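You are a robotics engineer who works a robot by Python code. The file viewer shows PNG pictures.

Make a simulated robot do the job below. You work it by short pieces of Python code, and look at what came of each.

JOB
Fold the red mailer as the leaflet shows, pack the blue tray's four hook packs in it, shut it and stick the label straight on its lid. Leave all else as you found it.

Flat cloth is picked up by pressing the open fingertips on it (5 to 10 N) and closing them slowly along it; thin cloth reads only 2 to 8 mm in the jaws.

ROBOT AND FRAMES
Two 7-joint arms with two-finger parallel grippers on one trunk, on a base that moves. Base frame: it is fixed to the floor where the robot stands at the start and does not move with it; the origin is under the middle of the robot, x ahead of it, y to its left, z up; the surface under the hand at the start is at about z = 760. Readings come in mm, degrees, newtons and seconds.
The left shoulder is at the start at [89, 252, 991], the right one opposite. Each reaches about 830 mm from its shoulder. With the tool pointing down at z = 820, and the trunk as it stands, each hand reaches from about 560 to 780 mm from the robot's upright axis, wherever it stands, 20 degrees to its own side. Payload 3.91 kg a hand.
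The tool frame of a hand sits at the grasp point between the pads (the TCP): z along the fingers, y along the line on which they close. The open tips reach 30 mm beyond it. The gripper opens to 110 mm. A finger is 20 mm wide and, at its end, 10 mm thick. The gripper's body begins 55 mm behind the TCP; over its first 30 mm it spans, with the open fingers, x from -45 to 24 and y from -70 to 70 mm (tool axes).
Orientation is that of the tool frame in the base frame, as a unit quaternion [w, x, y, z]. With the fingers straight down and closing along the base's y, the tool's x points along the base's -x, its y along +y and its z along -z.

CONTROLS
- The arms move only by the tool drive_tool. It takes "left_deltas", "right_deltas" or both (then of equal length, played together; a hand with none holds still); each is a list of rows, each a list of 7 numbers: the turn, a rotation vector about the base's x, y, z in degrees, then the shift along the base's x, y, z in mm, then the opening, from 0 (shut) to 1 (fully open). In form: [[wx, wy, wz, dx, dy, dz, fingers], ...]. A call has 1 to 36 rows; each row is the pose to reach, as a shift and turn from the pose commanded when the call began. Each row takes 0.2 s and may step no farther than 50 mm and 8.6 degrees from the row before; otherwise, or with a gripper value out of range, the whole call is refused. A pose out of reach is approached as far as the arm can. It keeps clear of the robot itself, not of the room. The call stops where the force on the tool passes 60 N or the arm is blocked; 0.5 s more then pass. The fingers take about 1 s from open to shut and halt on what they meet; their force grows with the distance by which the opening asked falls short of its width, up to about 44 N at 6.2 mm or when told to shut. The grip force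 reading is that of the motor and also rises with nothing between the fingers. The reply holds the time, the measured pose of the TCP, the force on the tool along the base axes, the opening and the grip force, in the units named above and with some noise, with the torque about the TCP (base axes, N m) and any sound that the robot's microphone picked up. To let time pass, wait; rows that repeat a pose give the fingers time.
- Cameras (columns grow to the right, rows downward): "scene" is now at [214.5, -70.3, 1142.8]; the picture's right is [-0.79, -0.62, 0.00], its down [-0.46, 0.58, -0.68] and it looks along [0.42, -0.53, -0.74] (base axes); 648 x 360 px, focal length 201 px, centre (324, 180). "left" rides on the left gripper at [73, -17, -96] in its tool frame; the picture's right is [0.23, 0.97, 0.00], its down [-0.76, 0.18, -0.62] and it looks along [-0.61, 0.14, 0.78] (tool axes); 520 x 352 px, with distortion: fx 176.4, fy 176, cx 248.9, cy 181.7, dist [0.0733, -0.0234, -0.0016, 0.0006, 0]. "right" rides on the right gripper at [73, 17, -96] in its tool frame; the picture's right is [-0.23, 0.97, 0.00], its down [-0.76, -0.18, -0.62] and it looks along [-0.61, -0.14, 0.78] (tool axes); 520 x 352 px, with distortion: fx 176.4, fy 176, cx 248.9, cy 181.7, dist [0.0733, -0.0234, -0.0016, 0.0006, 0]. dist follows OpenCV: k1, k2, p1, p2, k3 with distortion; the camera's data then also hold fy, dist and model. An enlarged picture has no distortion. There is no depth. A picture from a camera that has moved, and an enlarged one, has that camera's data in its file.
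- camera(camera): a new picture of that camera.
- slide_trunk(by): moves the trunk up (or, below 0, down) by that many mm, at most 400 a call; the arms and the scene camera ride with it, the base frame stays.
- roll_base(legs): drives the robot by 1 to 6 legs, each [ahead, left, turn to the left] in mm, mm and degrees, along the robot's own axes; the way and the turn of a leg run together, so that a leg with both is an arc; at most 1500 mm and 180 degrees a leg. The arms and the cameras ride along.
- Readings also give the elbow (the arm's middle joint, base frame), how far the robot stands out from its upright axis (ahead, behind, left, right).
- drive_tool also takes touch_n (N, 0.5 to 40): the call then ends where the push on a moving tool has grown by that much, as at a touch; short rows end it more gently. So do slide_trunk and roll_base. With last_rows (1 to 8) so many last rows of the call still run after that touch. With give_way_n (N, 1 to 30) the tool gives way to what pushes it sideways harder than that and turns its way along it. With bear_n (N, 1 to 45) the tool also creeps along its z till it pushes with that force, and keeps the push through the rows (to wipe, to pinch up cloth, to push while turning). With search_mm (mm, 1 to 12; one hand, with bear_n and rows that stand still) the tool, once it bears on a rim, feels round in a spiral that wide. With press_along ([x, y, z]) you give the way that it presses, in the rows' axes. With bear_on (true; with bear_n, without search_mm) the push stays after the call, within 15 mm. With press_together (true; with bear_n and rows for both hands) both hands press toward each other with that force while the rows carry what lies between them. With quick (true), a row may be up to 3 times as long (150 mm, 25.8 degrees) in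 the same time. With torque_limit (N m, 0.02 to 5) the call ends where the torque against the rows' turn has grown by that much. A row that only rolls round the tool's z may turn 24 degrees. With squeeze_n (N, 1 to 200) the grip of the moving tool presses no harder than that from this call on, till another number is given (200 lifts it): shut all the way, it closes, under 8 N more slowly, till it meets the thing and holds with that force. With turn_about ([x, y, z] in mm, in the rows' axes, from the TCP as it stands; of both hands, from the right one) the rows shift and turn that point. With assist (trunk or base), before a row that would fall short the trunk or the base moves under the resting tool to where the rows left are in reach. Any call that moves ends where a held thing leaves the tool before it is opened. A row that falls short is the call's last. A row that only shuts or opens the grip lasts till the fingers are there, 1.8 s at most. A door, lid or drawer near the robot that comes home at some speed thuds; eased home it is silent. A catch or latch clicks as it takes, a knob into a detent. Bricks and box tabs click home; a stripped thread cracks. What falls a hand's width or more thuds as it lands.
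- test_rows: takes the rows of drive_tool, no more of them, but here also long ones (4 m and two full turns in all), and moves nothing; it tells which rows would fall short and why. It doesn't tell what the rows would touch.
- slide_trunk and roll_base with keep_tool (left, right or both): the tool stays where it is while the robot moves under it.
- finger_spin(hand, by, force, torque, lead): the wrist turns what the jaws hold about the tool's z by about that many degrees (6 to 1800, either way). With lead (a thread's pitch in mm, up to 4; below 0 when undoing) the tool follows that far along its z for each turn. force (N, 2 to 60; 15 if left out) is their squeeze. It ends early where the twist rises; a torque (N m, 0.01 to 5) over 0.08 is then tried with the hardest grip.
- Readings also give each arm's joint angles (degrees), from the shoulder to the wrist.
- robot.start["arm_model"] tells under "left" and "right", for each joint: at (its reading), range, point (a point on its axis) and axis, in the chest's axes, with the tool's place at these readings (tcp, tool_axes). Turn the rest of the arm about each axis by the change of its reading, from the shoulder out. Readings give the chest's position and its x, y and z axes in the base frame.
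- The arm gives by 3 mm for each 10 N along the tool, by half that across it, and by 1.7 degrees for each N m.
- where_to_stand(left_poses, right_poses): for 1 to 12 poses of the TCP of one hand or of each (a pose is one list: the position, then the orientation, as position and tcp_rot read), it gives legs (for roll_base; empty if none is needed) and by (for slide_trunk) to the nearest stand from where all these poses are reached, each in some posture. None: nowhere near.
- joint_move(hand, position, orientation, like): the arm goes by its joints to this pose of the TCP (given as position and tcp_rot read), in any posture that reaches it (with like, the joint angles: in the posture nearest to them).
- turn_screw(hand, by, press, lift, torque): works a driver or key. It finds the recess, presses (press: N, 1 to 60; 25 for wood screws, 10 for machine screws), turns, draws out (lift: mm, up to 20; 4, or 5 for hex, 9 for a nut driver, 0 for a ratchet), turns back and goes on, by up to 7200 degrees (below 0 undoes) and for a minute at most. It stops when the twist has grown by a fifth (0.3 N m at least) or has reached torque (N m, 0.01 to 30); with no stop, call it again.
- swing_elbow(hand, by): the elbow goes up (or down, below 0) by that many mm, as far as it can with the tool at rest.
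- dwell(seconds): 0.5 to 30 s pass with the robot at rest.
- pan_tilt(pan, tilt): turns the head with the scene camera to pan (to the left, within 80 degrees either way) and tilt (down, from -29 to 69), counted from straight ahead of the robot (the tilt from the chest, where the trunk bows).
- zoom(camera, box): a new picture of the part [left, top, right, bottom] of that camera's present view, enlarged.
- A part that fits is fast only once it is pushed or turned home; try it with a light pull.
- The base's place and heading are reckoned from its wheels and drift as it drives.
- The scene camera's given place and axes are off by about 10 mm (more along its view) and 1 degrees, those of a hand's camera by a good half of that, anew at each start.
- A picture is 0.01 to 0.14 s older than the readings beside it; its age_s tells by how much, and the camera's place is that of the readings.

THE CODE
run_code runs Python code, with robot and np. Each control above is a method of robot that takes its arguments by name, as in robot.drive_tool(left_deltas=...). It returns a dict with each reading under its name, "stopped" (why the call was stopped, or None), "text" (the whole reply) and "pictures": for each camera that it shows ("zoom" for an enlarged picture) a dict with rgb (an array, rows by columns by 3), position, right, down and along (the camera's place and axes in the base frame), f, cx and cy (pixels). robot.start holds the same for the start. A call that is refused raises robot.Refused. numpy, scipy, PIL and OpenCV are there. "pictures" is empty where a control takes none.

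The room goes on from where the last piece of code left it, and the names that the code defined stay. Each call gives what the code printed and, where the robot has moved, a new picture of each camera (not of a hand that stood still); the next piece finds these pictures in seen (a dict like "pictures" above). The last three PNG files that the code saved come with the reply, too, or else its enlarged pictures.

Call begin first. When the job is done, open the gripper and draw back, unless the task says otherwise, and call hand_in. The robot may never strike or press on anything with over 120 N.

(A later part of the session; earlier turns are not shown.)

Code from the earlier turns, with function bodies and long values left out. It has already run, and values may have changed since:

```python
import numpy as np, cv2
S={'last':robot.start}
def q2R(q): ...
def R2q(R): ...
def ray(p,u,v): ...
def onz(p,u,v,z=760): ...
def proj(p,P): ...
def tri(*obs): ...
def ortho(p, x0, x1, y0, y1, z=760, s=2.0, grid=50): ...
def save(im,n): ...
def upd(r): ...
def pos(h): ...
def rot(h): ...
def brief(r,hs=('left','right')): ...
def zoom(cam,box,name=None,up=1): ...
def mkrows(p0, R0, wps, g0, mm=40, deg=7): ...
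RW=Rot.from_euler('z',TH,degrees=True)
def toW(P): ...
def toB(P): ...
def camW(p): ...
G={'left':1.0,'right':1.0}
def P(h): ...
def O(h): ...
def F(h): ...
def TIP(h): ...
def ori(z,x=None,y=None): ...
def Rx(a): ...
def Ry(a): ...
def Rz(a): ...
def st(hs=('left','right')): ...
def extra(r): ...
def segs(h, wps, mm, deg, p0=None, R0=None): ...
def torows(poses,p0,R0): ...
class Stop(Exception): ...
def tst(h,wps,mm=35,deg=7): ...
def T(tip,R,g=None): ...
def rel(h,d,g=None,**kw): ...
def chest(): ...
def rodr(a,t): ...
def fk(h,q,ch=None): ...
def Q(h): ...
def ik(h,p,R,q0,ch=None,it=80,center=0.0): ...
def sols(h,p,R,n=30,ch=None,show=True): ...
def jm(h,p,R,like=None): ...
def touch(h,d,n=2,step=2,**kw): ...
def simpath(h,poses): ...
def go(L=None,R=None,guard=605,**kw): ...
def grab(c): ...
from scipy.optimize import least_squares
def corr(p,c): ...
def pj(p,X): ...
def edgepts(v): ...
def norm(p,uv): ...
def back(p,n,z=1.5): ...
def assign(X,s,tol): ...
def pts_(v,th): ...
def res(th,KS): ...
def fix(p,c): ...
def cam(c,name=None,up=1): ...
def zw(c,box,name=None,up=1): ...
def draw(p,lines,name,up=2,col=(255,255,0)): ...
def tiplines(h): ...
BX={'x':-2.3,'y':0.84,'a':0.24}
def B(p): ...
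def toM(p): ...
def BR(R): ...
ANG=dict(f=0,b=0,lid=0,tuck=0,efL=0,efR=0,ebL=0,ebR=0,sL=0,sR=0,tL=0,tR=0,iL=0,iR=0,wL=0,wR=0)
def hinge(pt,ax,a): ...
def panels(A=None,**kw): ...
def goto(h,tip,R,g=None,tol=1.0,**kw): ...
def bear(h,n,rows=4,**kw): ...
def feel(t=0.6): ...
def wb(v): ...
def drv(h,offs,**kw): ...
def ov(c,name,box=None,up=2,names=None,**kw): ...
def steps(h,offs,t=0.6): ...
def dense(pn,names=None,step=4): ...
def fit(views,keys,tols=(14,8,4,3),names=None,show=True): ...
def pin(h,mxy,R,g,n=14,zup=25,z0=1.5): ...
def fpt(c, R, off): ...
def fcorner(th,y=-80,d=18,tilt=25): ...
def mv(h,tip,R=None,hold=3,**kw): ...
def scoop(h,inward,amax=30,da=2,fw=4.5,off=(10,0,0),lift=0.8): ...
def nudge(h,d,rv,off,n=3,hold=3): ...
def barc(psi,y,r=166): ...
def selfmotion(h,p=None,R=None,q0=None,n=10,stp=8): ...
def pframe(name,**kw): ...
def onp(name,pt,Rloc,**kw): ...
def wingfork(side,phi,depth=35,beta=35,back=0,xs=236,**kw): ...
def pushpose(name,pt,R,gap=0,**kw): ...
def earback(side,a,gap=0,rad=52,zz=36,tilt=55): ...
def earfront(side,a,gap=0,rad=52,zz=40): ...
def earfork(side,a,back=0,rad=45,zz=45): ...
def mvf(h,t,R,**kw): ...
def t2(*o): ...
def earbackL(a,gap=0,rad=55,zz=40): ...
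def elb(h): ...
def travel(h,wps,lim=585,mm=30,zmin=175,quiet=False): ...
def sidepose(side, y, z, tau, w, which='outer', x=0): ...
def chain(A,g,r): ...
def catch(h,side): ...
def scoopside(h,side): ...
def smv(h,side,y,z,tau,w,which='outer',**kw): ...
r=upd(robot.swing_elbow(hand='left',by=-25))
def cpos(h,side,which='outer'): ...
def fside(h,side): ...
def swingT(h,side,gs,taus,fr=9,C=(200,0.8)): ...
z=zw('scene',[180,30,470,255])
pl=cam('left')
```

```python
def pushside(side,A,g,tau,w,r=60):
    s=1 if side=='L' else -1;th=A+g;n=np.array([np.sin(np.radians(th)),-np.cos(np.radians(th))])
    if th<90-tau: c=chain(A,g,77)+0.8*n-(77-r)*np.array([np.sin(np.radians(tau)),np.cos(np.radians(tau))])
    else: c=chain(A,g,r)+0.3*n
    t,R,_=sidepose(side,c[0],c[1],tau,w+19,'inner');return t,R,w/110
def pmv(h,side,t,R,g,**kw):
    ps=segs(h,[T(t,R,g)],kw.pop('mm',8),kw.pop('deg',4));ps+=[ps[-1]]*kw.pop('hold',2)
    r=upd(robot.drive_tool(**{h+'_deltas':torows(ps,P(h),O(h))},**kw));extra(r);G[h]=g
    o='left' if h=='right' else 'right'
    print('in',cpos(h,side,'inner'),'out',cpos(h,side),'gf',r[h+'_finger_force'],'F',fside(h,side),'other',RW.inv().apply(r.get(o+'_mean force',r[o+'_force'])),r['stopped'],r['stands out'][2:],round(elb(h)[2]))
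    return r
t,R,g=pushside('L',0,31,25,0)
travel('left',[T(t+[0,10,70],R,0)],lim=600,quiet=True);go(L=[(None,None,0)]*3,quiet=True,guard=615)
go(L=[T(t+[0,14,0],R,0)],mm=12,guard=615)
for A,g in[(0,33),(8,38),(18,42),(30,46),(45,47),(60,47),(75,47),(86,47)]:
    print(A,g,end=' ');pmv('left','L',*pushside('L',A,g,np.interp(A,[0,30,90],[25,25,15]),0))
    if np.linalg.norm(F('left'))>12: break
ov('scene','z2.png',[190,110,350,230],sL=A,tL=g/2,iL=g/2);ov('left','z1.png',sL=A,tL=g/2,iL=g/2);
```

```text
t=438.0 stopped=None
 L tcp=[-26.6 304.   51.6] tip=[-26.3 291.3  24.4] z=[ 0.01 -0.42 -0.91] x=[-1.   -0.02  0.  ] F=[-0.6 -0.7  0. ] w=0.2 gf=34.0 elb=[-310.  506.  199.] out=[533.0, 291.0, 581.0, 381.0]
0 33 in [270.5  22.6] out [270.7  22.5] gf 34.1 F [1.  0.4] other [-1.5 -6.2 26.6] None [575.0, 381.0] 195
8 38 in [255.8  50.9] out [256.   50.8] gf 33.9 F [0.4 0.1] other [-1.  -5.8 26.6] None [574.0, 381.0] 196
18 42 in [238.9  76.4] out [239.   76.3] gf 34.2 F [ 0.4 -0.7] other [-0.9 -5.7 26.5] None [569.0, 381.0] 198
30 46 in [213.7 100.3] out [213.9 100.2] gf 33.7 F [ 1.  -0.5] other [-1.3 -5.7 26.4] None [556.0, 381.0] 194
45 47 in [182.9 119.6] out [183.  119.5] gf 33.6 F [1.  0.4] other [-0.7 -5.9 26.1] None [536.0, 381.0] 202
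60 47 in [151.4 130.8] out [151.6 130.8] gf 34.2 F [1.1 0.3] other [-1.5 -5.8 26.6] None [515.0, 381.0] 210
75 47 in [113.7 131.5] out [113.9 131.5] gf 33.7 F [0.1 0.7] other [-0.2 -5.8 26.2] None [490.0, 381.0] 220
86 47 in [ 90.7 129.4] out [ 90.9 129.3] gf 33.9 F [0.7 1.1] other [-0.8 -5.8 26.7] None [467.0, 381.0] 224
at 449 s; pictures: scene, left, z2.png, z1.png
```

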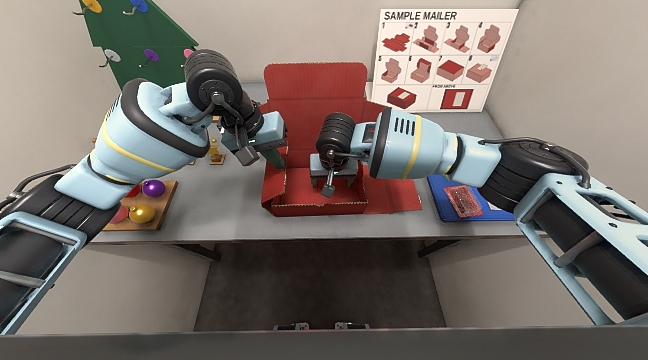

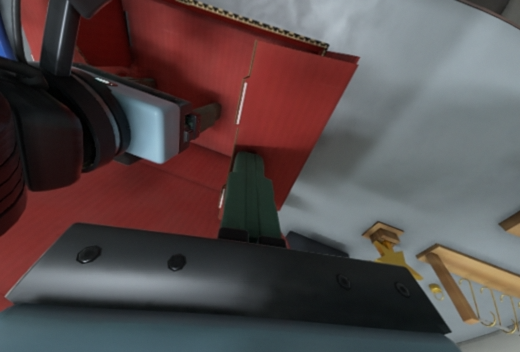

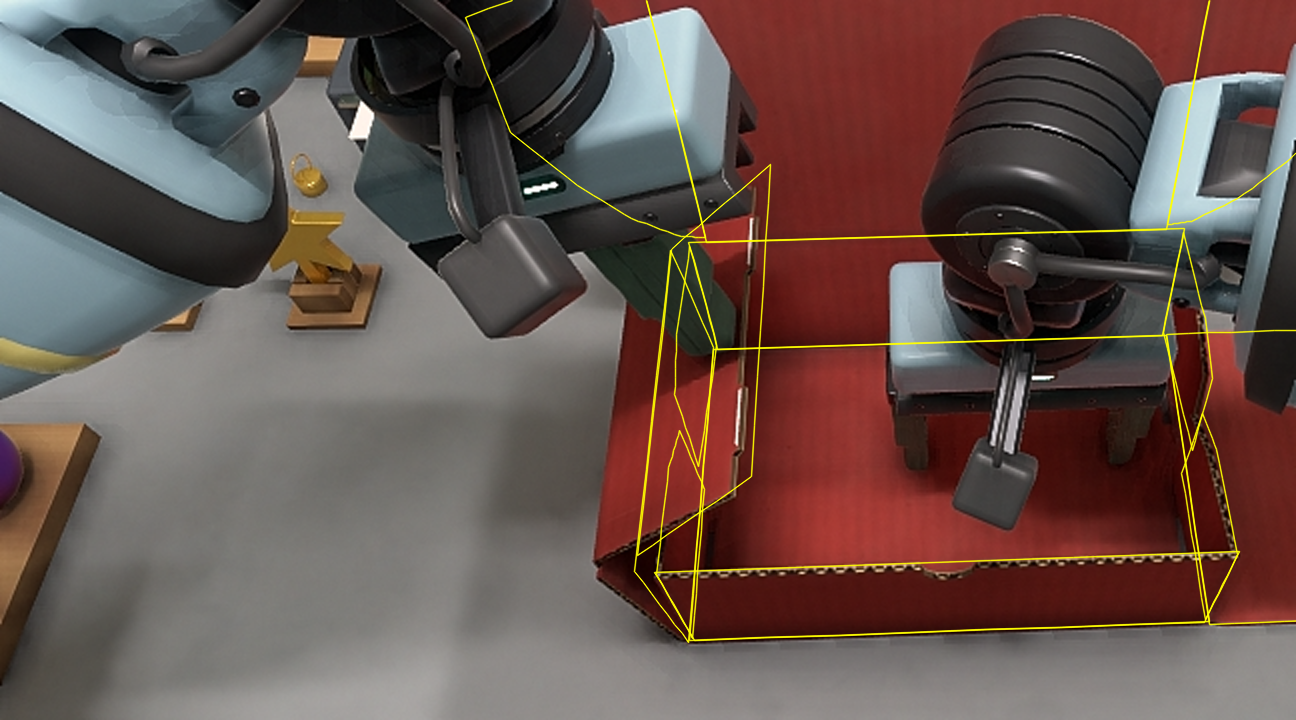

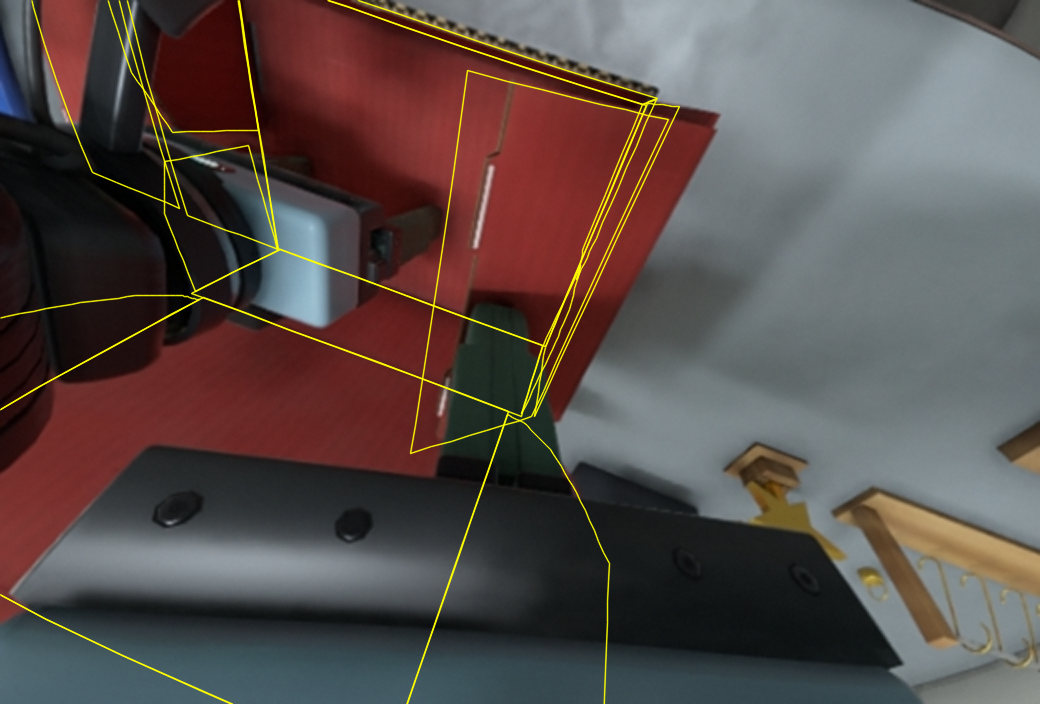

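```python
ANG.update(sL=73,tL=20,iL=42)
z=zw('scene',[190,110,350,230]);pl=cam('left');fit([z,pl],['sL'],tols=(6,4),names=['sL'])
def solve2(c,A):
    o=least_squares(lambda x:chain(A,x[0],x[1])-c,[60,65]);return o.x
c=cpos('left','L','inner')+9.5*np.array([-np.cos(np.radians(15)),np.sin(np.radians(15))]);print(c,solve2(c,ANG['sL']))
g,r_=solve2(c,ANG['sL']);ANG.update(tL=g/3,iL=g*2/3)
draw(z,panels().values(),'z2.png');draw(pl,panels().values(),'z1.png');
```

```text
{'sL': 74.4} n 336 med 0.51
[ 81.5 131.8] [64.7 73.7]
at 449 s; pictures: z2.png, z1.png
```

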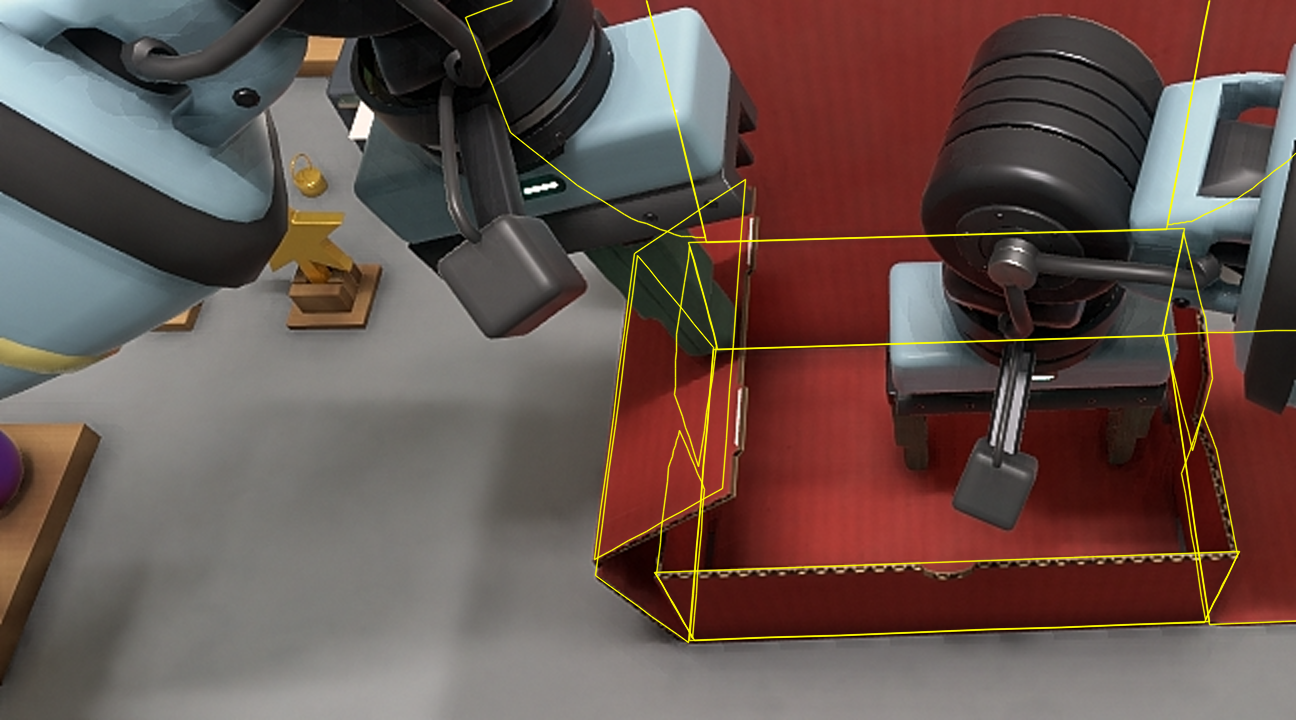

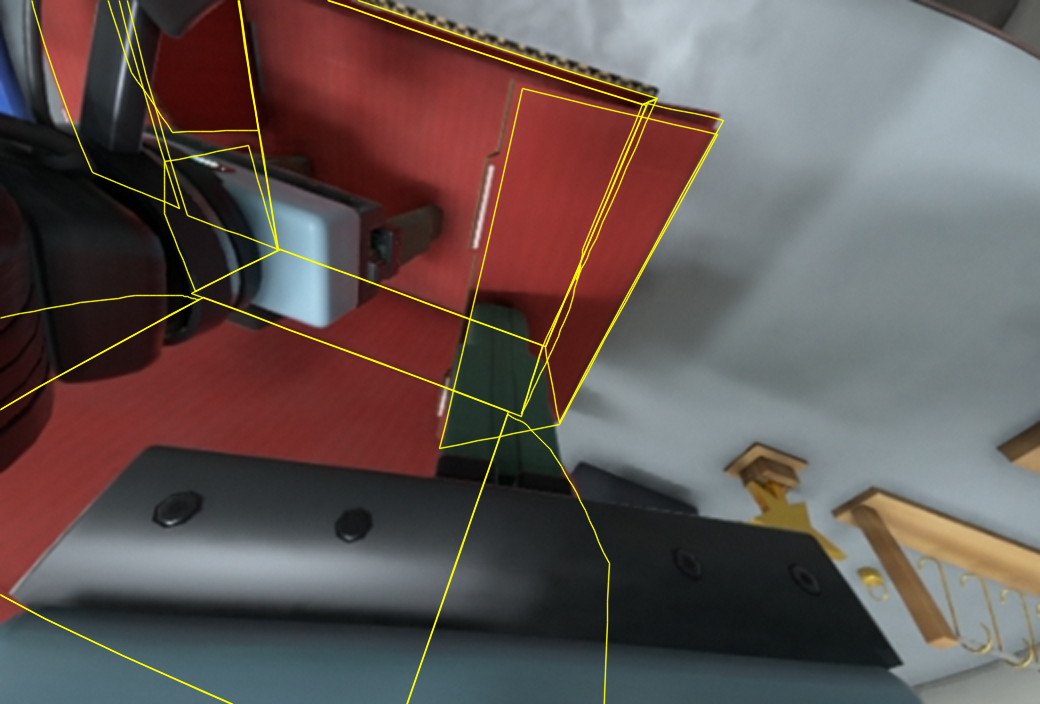

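```python
for A,g,r_,tau in[(80,70,70,12),(85,78,68,8),(87,88,66,3)]:
    print(A,g,end=' ');pmv('left','L',*pushside('L',A,g,tau,0,r=r_))
    if np.linalg.norm(F('left'))>12: break
ANG.update(sL=84,tL=45,iL=46)
z=zw('scene',[190,110,350,230]);pl=cam('left');fit([z,pl],['sL'],tols=(10,6,4),names=['sL'])
draw(z,panels().values(),'z2.png');draw(pl,panels().values(),'z1.png');
```

```text
80 70 in [ 76.1 118.1] out [ 76.3 118.1] gf 33.6 F [0.3 0.6] other [-0.7 -5.6 26.2] None [454.0, 381.0] 235
85 78 in [ 66.7 102.6] out [ 66.9 102.6] gf 33.9 F [0.2 1.4] other [-1.1 -5.1 26.6] None [436.0, 381.0] 235
87 88 in [60.8 91.6] out [61.  91.6] gf 33.4 F [-0.1  1.5] other [-1.3 -5.6 26. ] None [420.0, 381.0] 247
{'sL': 81.7} n 292 med 0.41
at 452 s; pictures: scene, left, z2.png, z1.png
```

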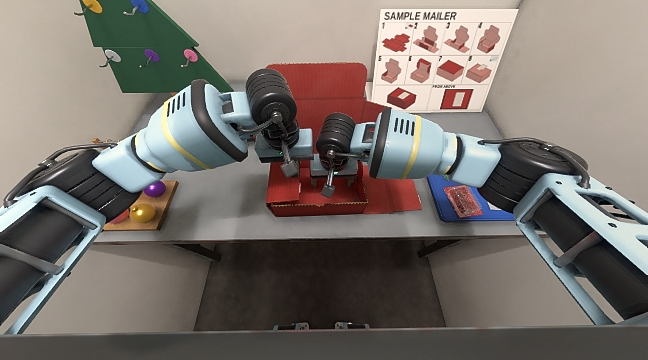

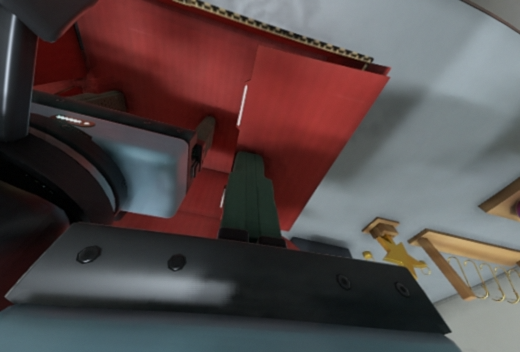

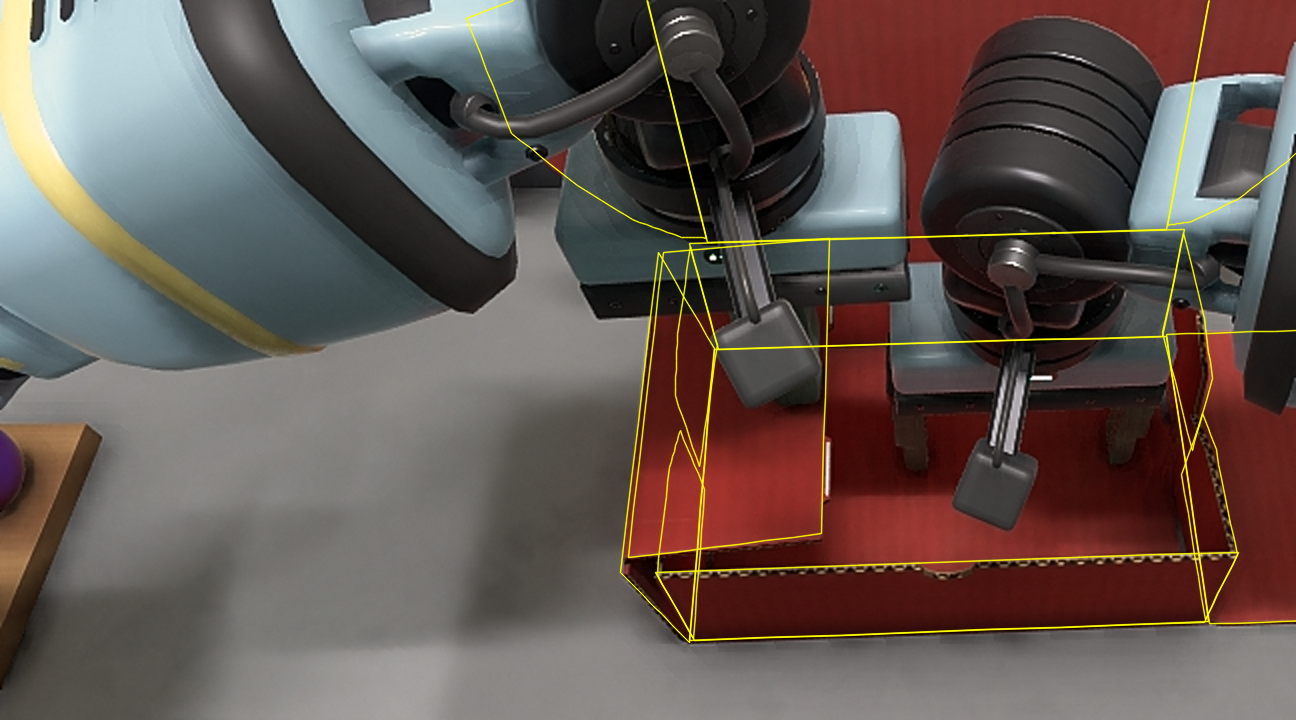

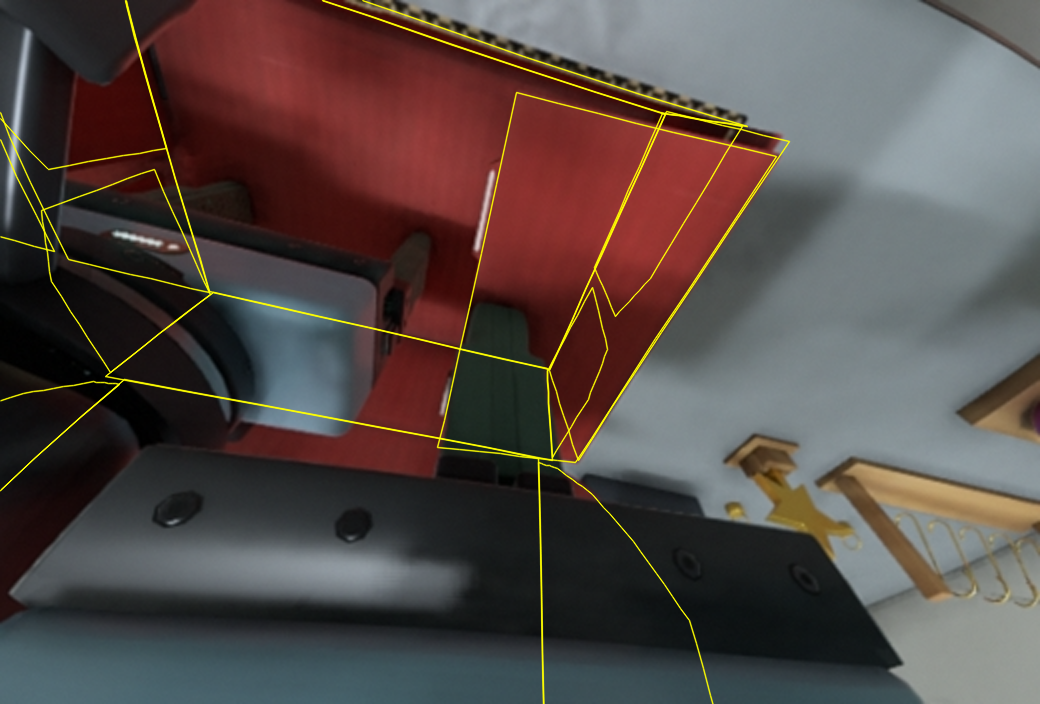

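```python
def smv2(h,side,yi,z,tau,w,n,hold=2,**kw):
    # inner pad edge to (yi,z), opening to w, in n even rows
    c0=cpos(h,side,'inner');w0=G[h]*110;s=1 if side=='L' else -1
    zt=Rz(-BX['a']).apply(O(h).apply([0,0,1]));t0=np.degrees(np.arctan2(-s*zt[1],-zt[2]));ps=[]
    for i in range(1,n+1):
        u=i/n;ps.append(T(*sidepose(side,c0[0]+(yi-c0[0])*u,c0[1]+(z-c0[1])*u,t0+(tau-t0)*u,w0+(w-w0)*u,'inner')))
    ps+=[ps[-1]]*hold
    r=upd(robot.drive_tool(**{h+'_deltas':torows(ps,P(h),O(h))},**kw));extra(r);G[h]=w/110
    o='left' if h=='right' else 'right'
    print('in',cpos(h,side,'inner'),'out',cpos(h,side),'w',r[h+'_width'],'gf',r[h+'_finger_force'],'F',fside(h,side),'other',RW.inv().apply(r.get(o+'_mean force',r[o+'_force'])),r['stopped'],r['stands out'][2:],round(elb(h)[2]))
    return r
smv2('left','L',64,90,0,82,20)
z=zw('scene',[190,110,350,230]);pl=cam('left');fit([z,pl],['sL'],tols=(10,6,4),names=['sL'])
draw(z,panels().values(),'z2.png');draw(pl,panels().values(),'z1.png');
```

```text
in [63.7 89.4] out [145.5  89.6] w 81.8 gf 0.2 F [0.6 1.4] other [-0.5 -5.  26.4] None [451.0, 381.0] 259
{'sL': 82.7} n 102 med 1.94
at 457 s; pictures: scene, left, z2.png, z1.png
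```

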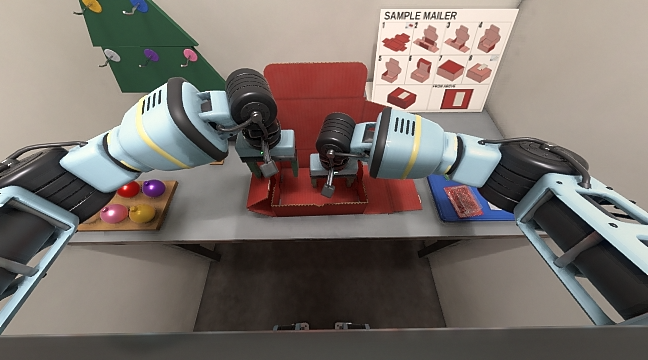

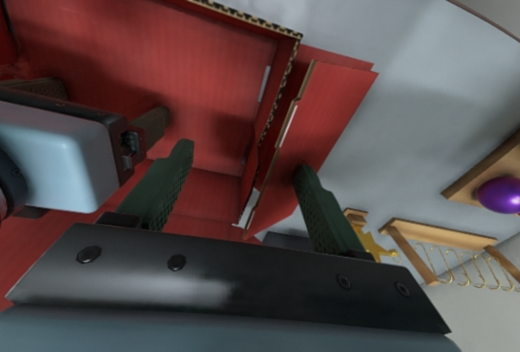

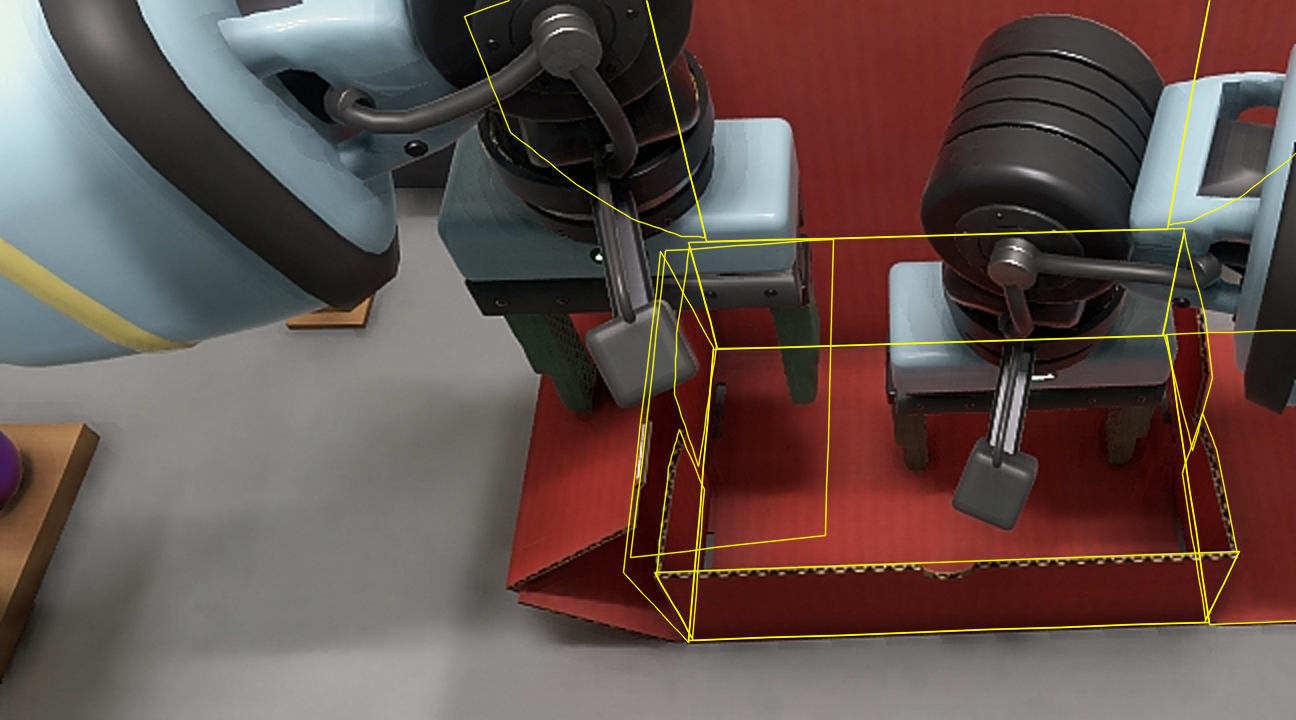

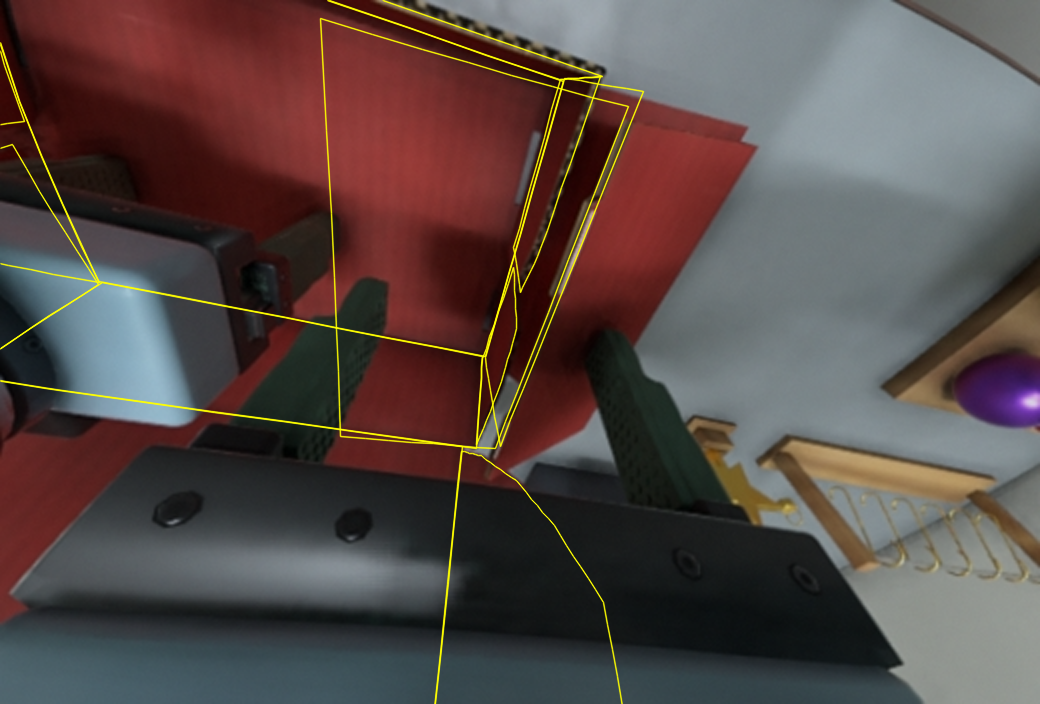

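```python
rel('left',Rz(BX['a']).apply([0,25,20]),mm=5,quiet=True)
rel('left',Rz(BX['a']).apply([0,20,45]),mm=8,quiet=True)
go(L=[T(*sidepose('L',200,150,0,84,'inner'))],guard=612)
ANG.update(sL=40,tL=30,iL=30)
z=zw('scene',[190,110,350,230]);pl=cam('left');fit([z,pl],['sL','iL'],tols=(20,12,6,4),names=['sL','iL'])
draw(z,panels().values(),'z2.png');draw(pl,panels().values(),'z1.png');
```

```text
t=461.5 stopped=None
 L tcp=[-26.  248.1 181.2] tip=[-26.  248.1 151.2] z=[ 0. -0. -1.] x=[-1.   -0.03 -0.  ] F=[0.7 1.1 0.2] w=84.0 gf=0.1 elb=[-207.  497.  324.] out=[533.0, 291.0, 563.0, 381.0]
{'sL': 40.2, 'iL': 52.3} n 293 med 0.2
at 462 s; pictures: scene, left, z2.png, z1.png
```

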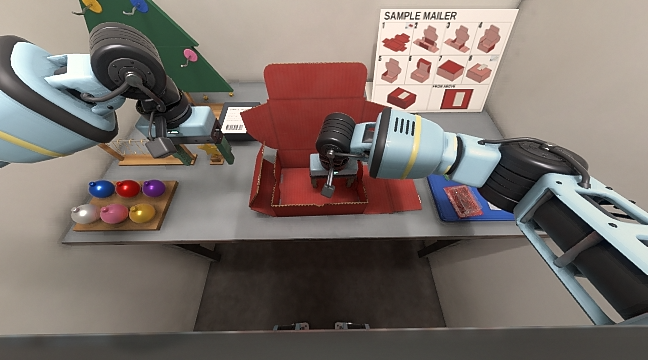

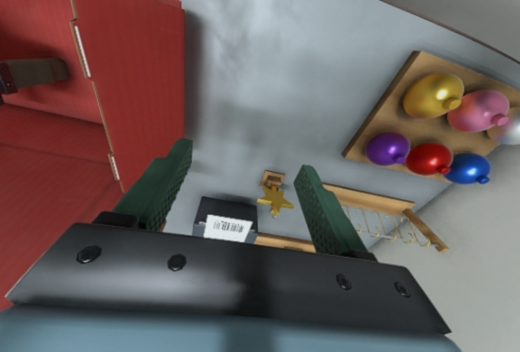

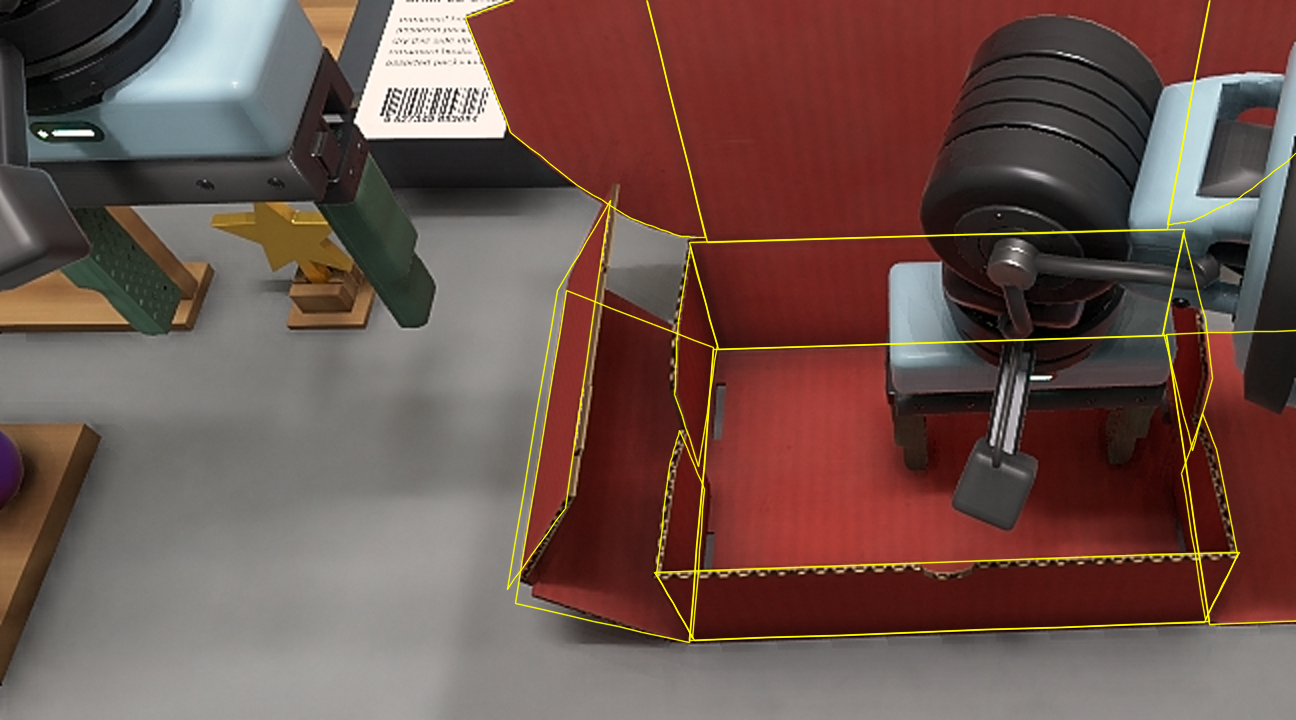

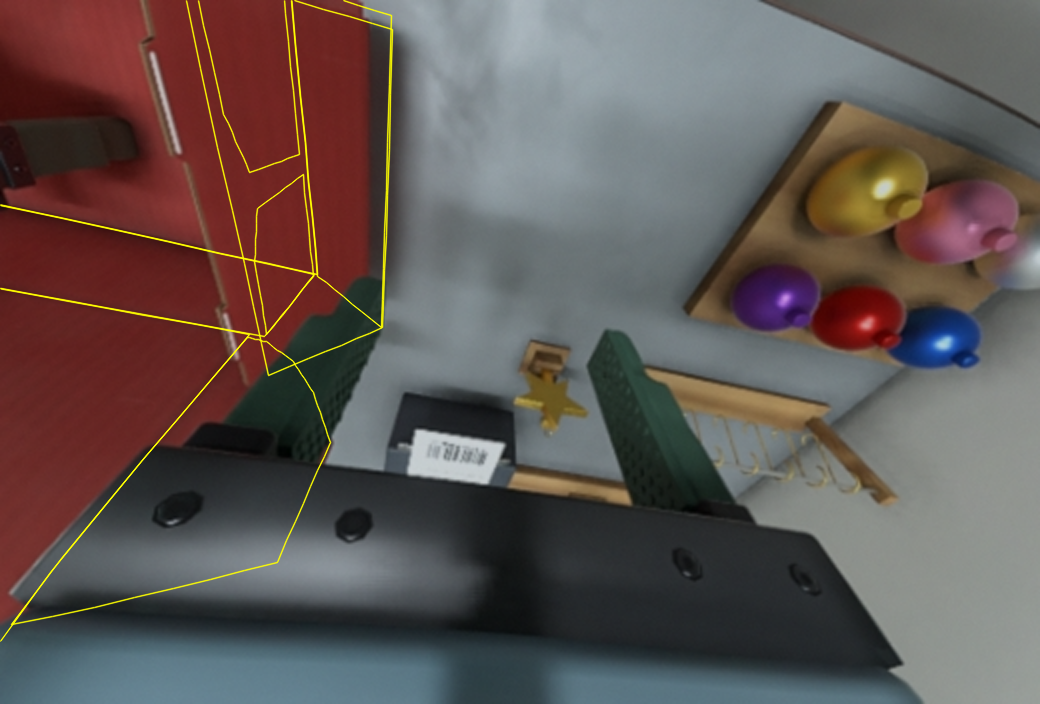

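```python
t,R,g=pushside('L',46,70,0,76,r=57)
go(L=[T(t+Rz(BX['a']).apply([0,14,10]),R,g)],mm=12,guard=612)
for A,g,r_ in[(48,78,57),(56,86,57),(65,92,57),(73,97,57),(80,102,57)]:
    print(A,g,end=' ');pmv('left','L',*pushside('L',A,g,0,76,r=r_))
    if np.linalg.norm(F('left'))>12: break
ANG.update(sL=80,tL=50,iL=52)
ov('scene','z2.png',[190,110,350,230]);ov('left','z1.png');
```

```text
t=462.7 stopped=None
 L tcp=[-21.6 217.2 154.9] tip=[-21.5 217.2 124.9] z=[ 0.  0. -1.] x=[-1.   -0.03 -0.  ] F=[-0.1  0.1 -1.2] w=76.1 gf=0.0 elb=[-192.  474.  307.] out=[533.0, 291.0, 541.0, 381.0]
48 78 in [147.1 112.5] out [223.2 112.5] gf 0.0 F [0.2 0.8] other [-0.5 -4.6 26.3] None [522.0, 381.0] 298
56 86 in [124.8 107.8] out [200.9 108. ] gf 0.1 F [0.2 0.9] other [-0.5 -4.3 25.9] None [504.0, 381.0] 291
65 92 in [105.6 102.4] out [181.2 102.4] gf 0.0 F [0.2 0.5] other [-0.3 -4.8 26.2] None [488.0, 381.0] 291
73 97 in [91.4 92.8] out [167.   92.6] gf 0.0 F [0.4 0.6] other [-0.7 -4.4 26.3] None [476.0, 380.0] 281
80 102 in [79.2 81.3] out [154.7  81.1] gf 0.0 F [0.  2.1] other [-0.7 -4.9 25.8] None [466.0, 380.0] 278
at 468 s; pictures: scene, left, z2.png, z1.png
```

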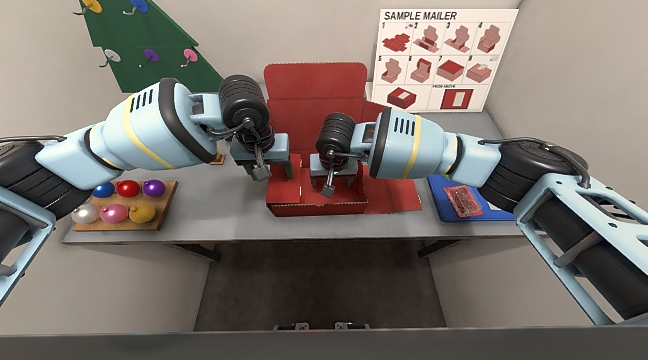

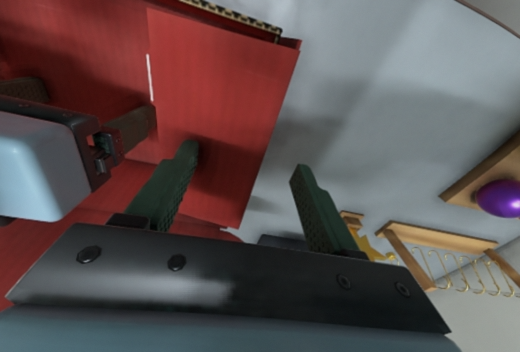

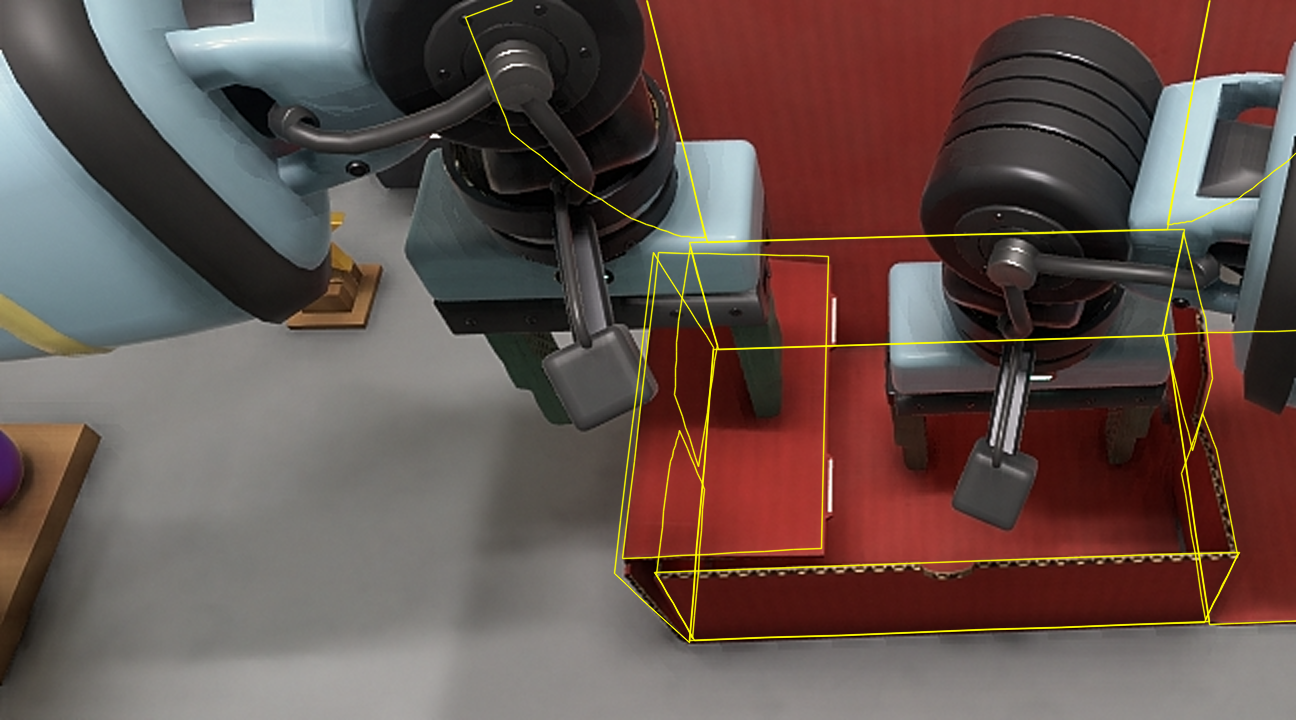

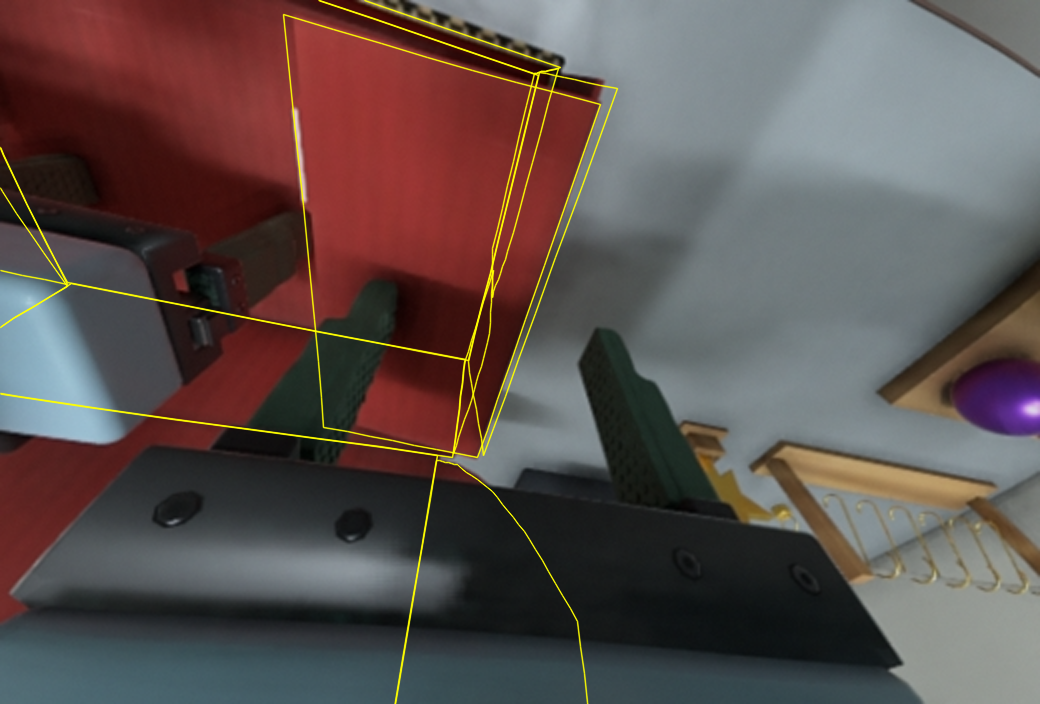

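```python
for yi,z_,yo,n in[(74,69,140,3),(69,61,123,4),(74,49,120.5,3),(85,40,120,3),(97,35,119.5,3)]:
    smv2('left','L',yi,z_,0,yo-yi,n,hold=3)
    if np.linalg.norm(F('left'))>15: break
ANG.update(sL=90,tL=85,iL=76)
ov('scene','z2.png',[230,130,350,230]);ov('left','z1.png',[100,0,420,220]);
```

```text
in [75.2 71. ] out [141.  71.] w 65.8 gf 0.1 F [0.1 1.4] other [-0.6 -4.5 26. ] None [457.0, 380.0] 273
in [69.7 61. ] out [123.5  61.2] w 53.8 gf 0.0 F [-0.   1.8] other [-0.5 -4.3 26.4] None [445.0, 380.0] 267
in [72.4 47.7] out [118.5  47.7] w 46.1 gf 1.2 F [0.4 2.2] other [-0.  -4.7 25.8] None [446.0, 380.0] 260
  >> stopped in row 5 (left hand): the held thing left the tool; the commanded pose is now the measured one
in [85.5 40.5] out [120.4  40.5] w 34.9 gf 2.2 F [1.6 4. ] other [-0.6 -4.1 26.4] stopped in row 5 (left hand): the held thing left the tool; the commanded pose is now the measured one [450.0, 380.0] 258
  >> stopped in row 5 (left hand): the held thing left the tool; the commanded pose is now the measured one
in [97.7 40.1] out [120.3  40.1] w 22.6 gf 1.8 F [7.3 9.1] other [-0.1 -5.4 25.9] stopped in row 5 (left hand): the held thing left the tool; the commanded pose is now the measured one [457.0, 380.0] 257
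at 475 s; pictures: scene, left, z2.png, z1.png
```

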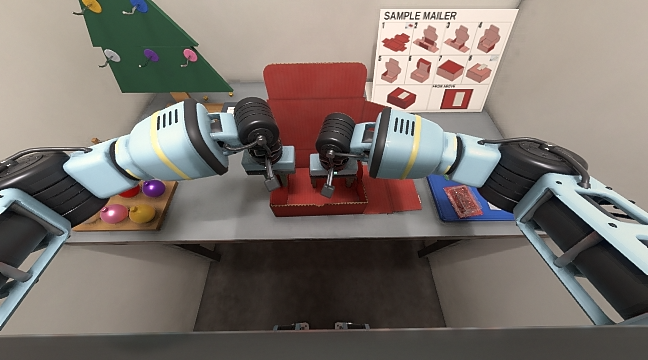

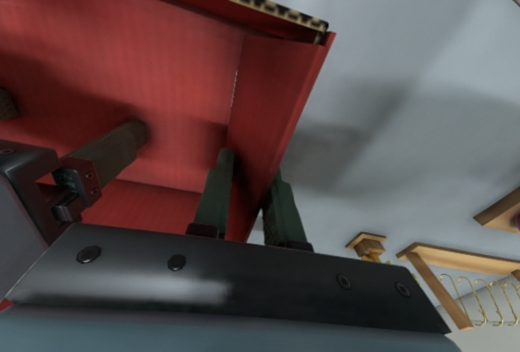

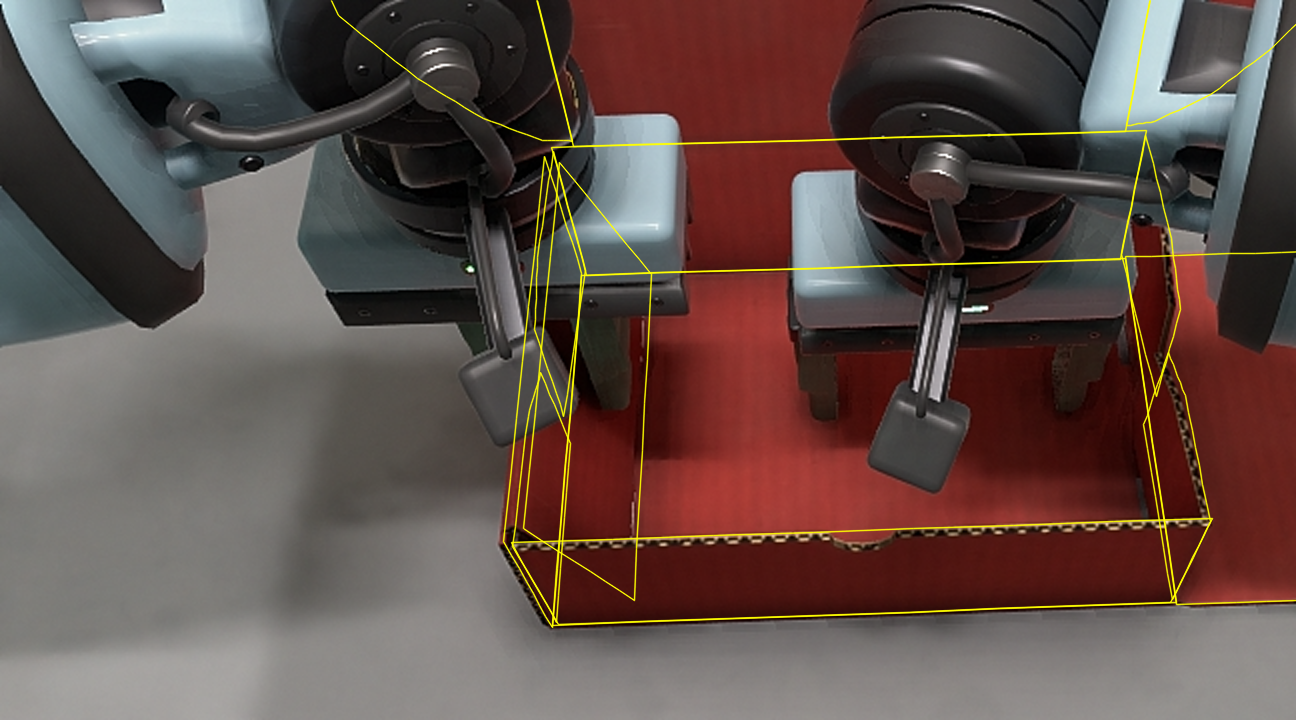

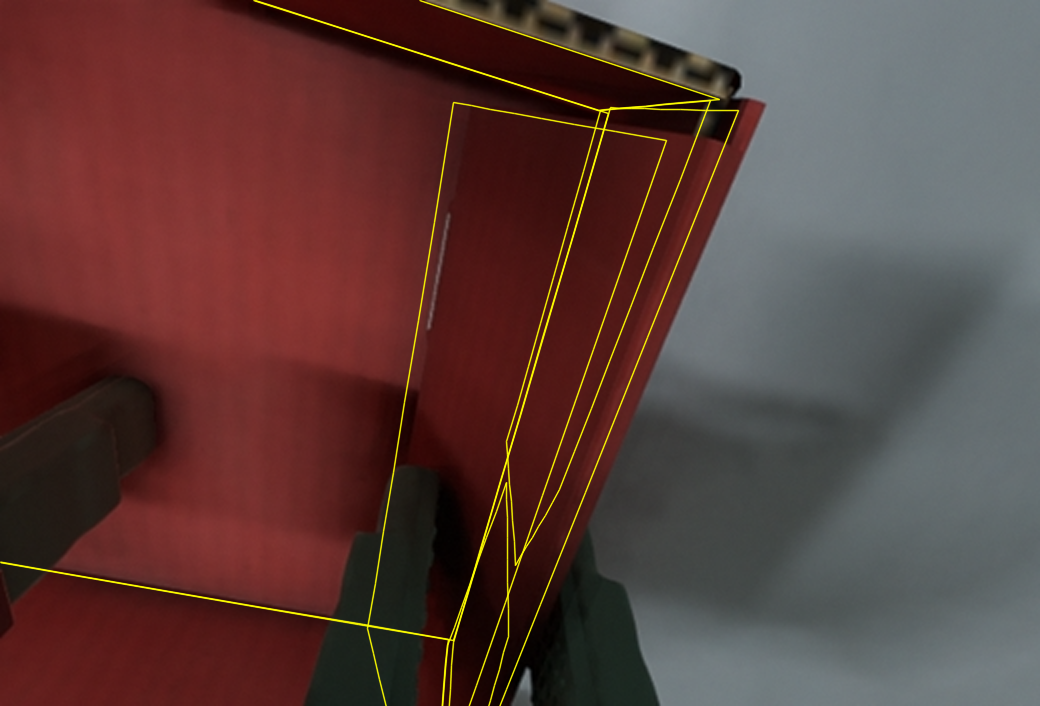

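```python
for yi,z_,yo,n in[(105.5,40,120,2),(111,40,119.5,2)]:
    r=smv2('left','L',yi,z_,0,yo-yi,n,hold=4);print([l for l in r['text'].split('\n') if 'sound' in l or 'click' in l])
    if np.linalg.norm(F('left'))>25: break
ANG.update(sL=90,tL=90,iL=90)
zw('left',[170,0,370,140],'z1.png',2);
```

```text
>> stopped in row 6 (left hand): the held thing left the tool; the commanded pose is now the measured one
in [104.8  40. ] out [120.5  40. ] w 15.7 gf 3.4 F [-3.1 -0.4] other [-0.9 -4.2 26.1] stopped in row 6 (left hand): the held thing left the tool; the commanded pose is now the measured one [459.0, 380.0] 259
[]
in [111.2  40.3] out [119.8  40.3] w 8.6 gf 13.7 F [-1.7 -0.2] other [-0.4 -4.  26.1] None [461.0, 380.0] 259
[]
at 478 s; pictures: scene, left, z1.png
```

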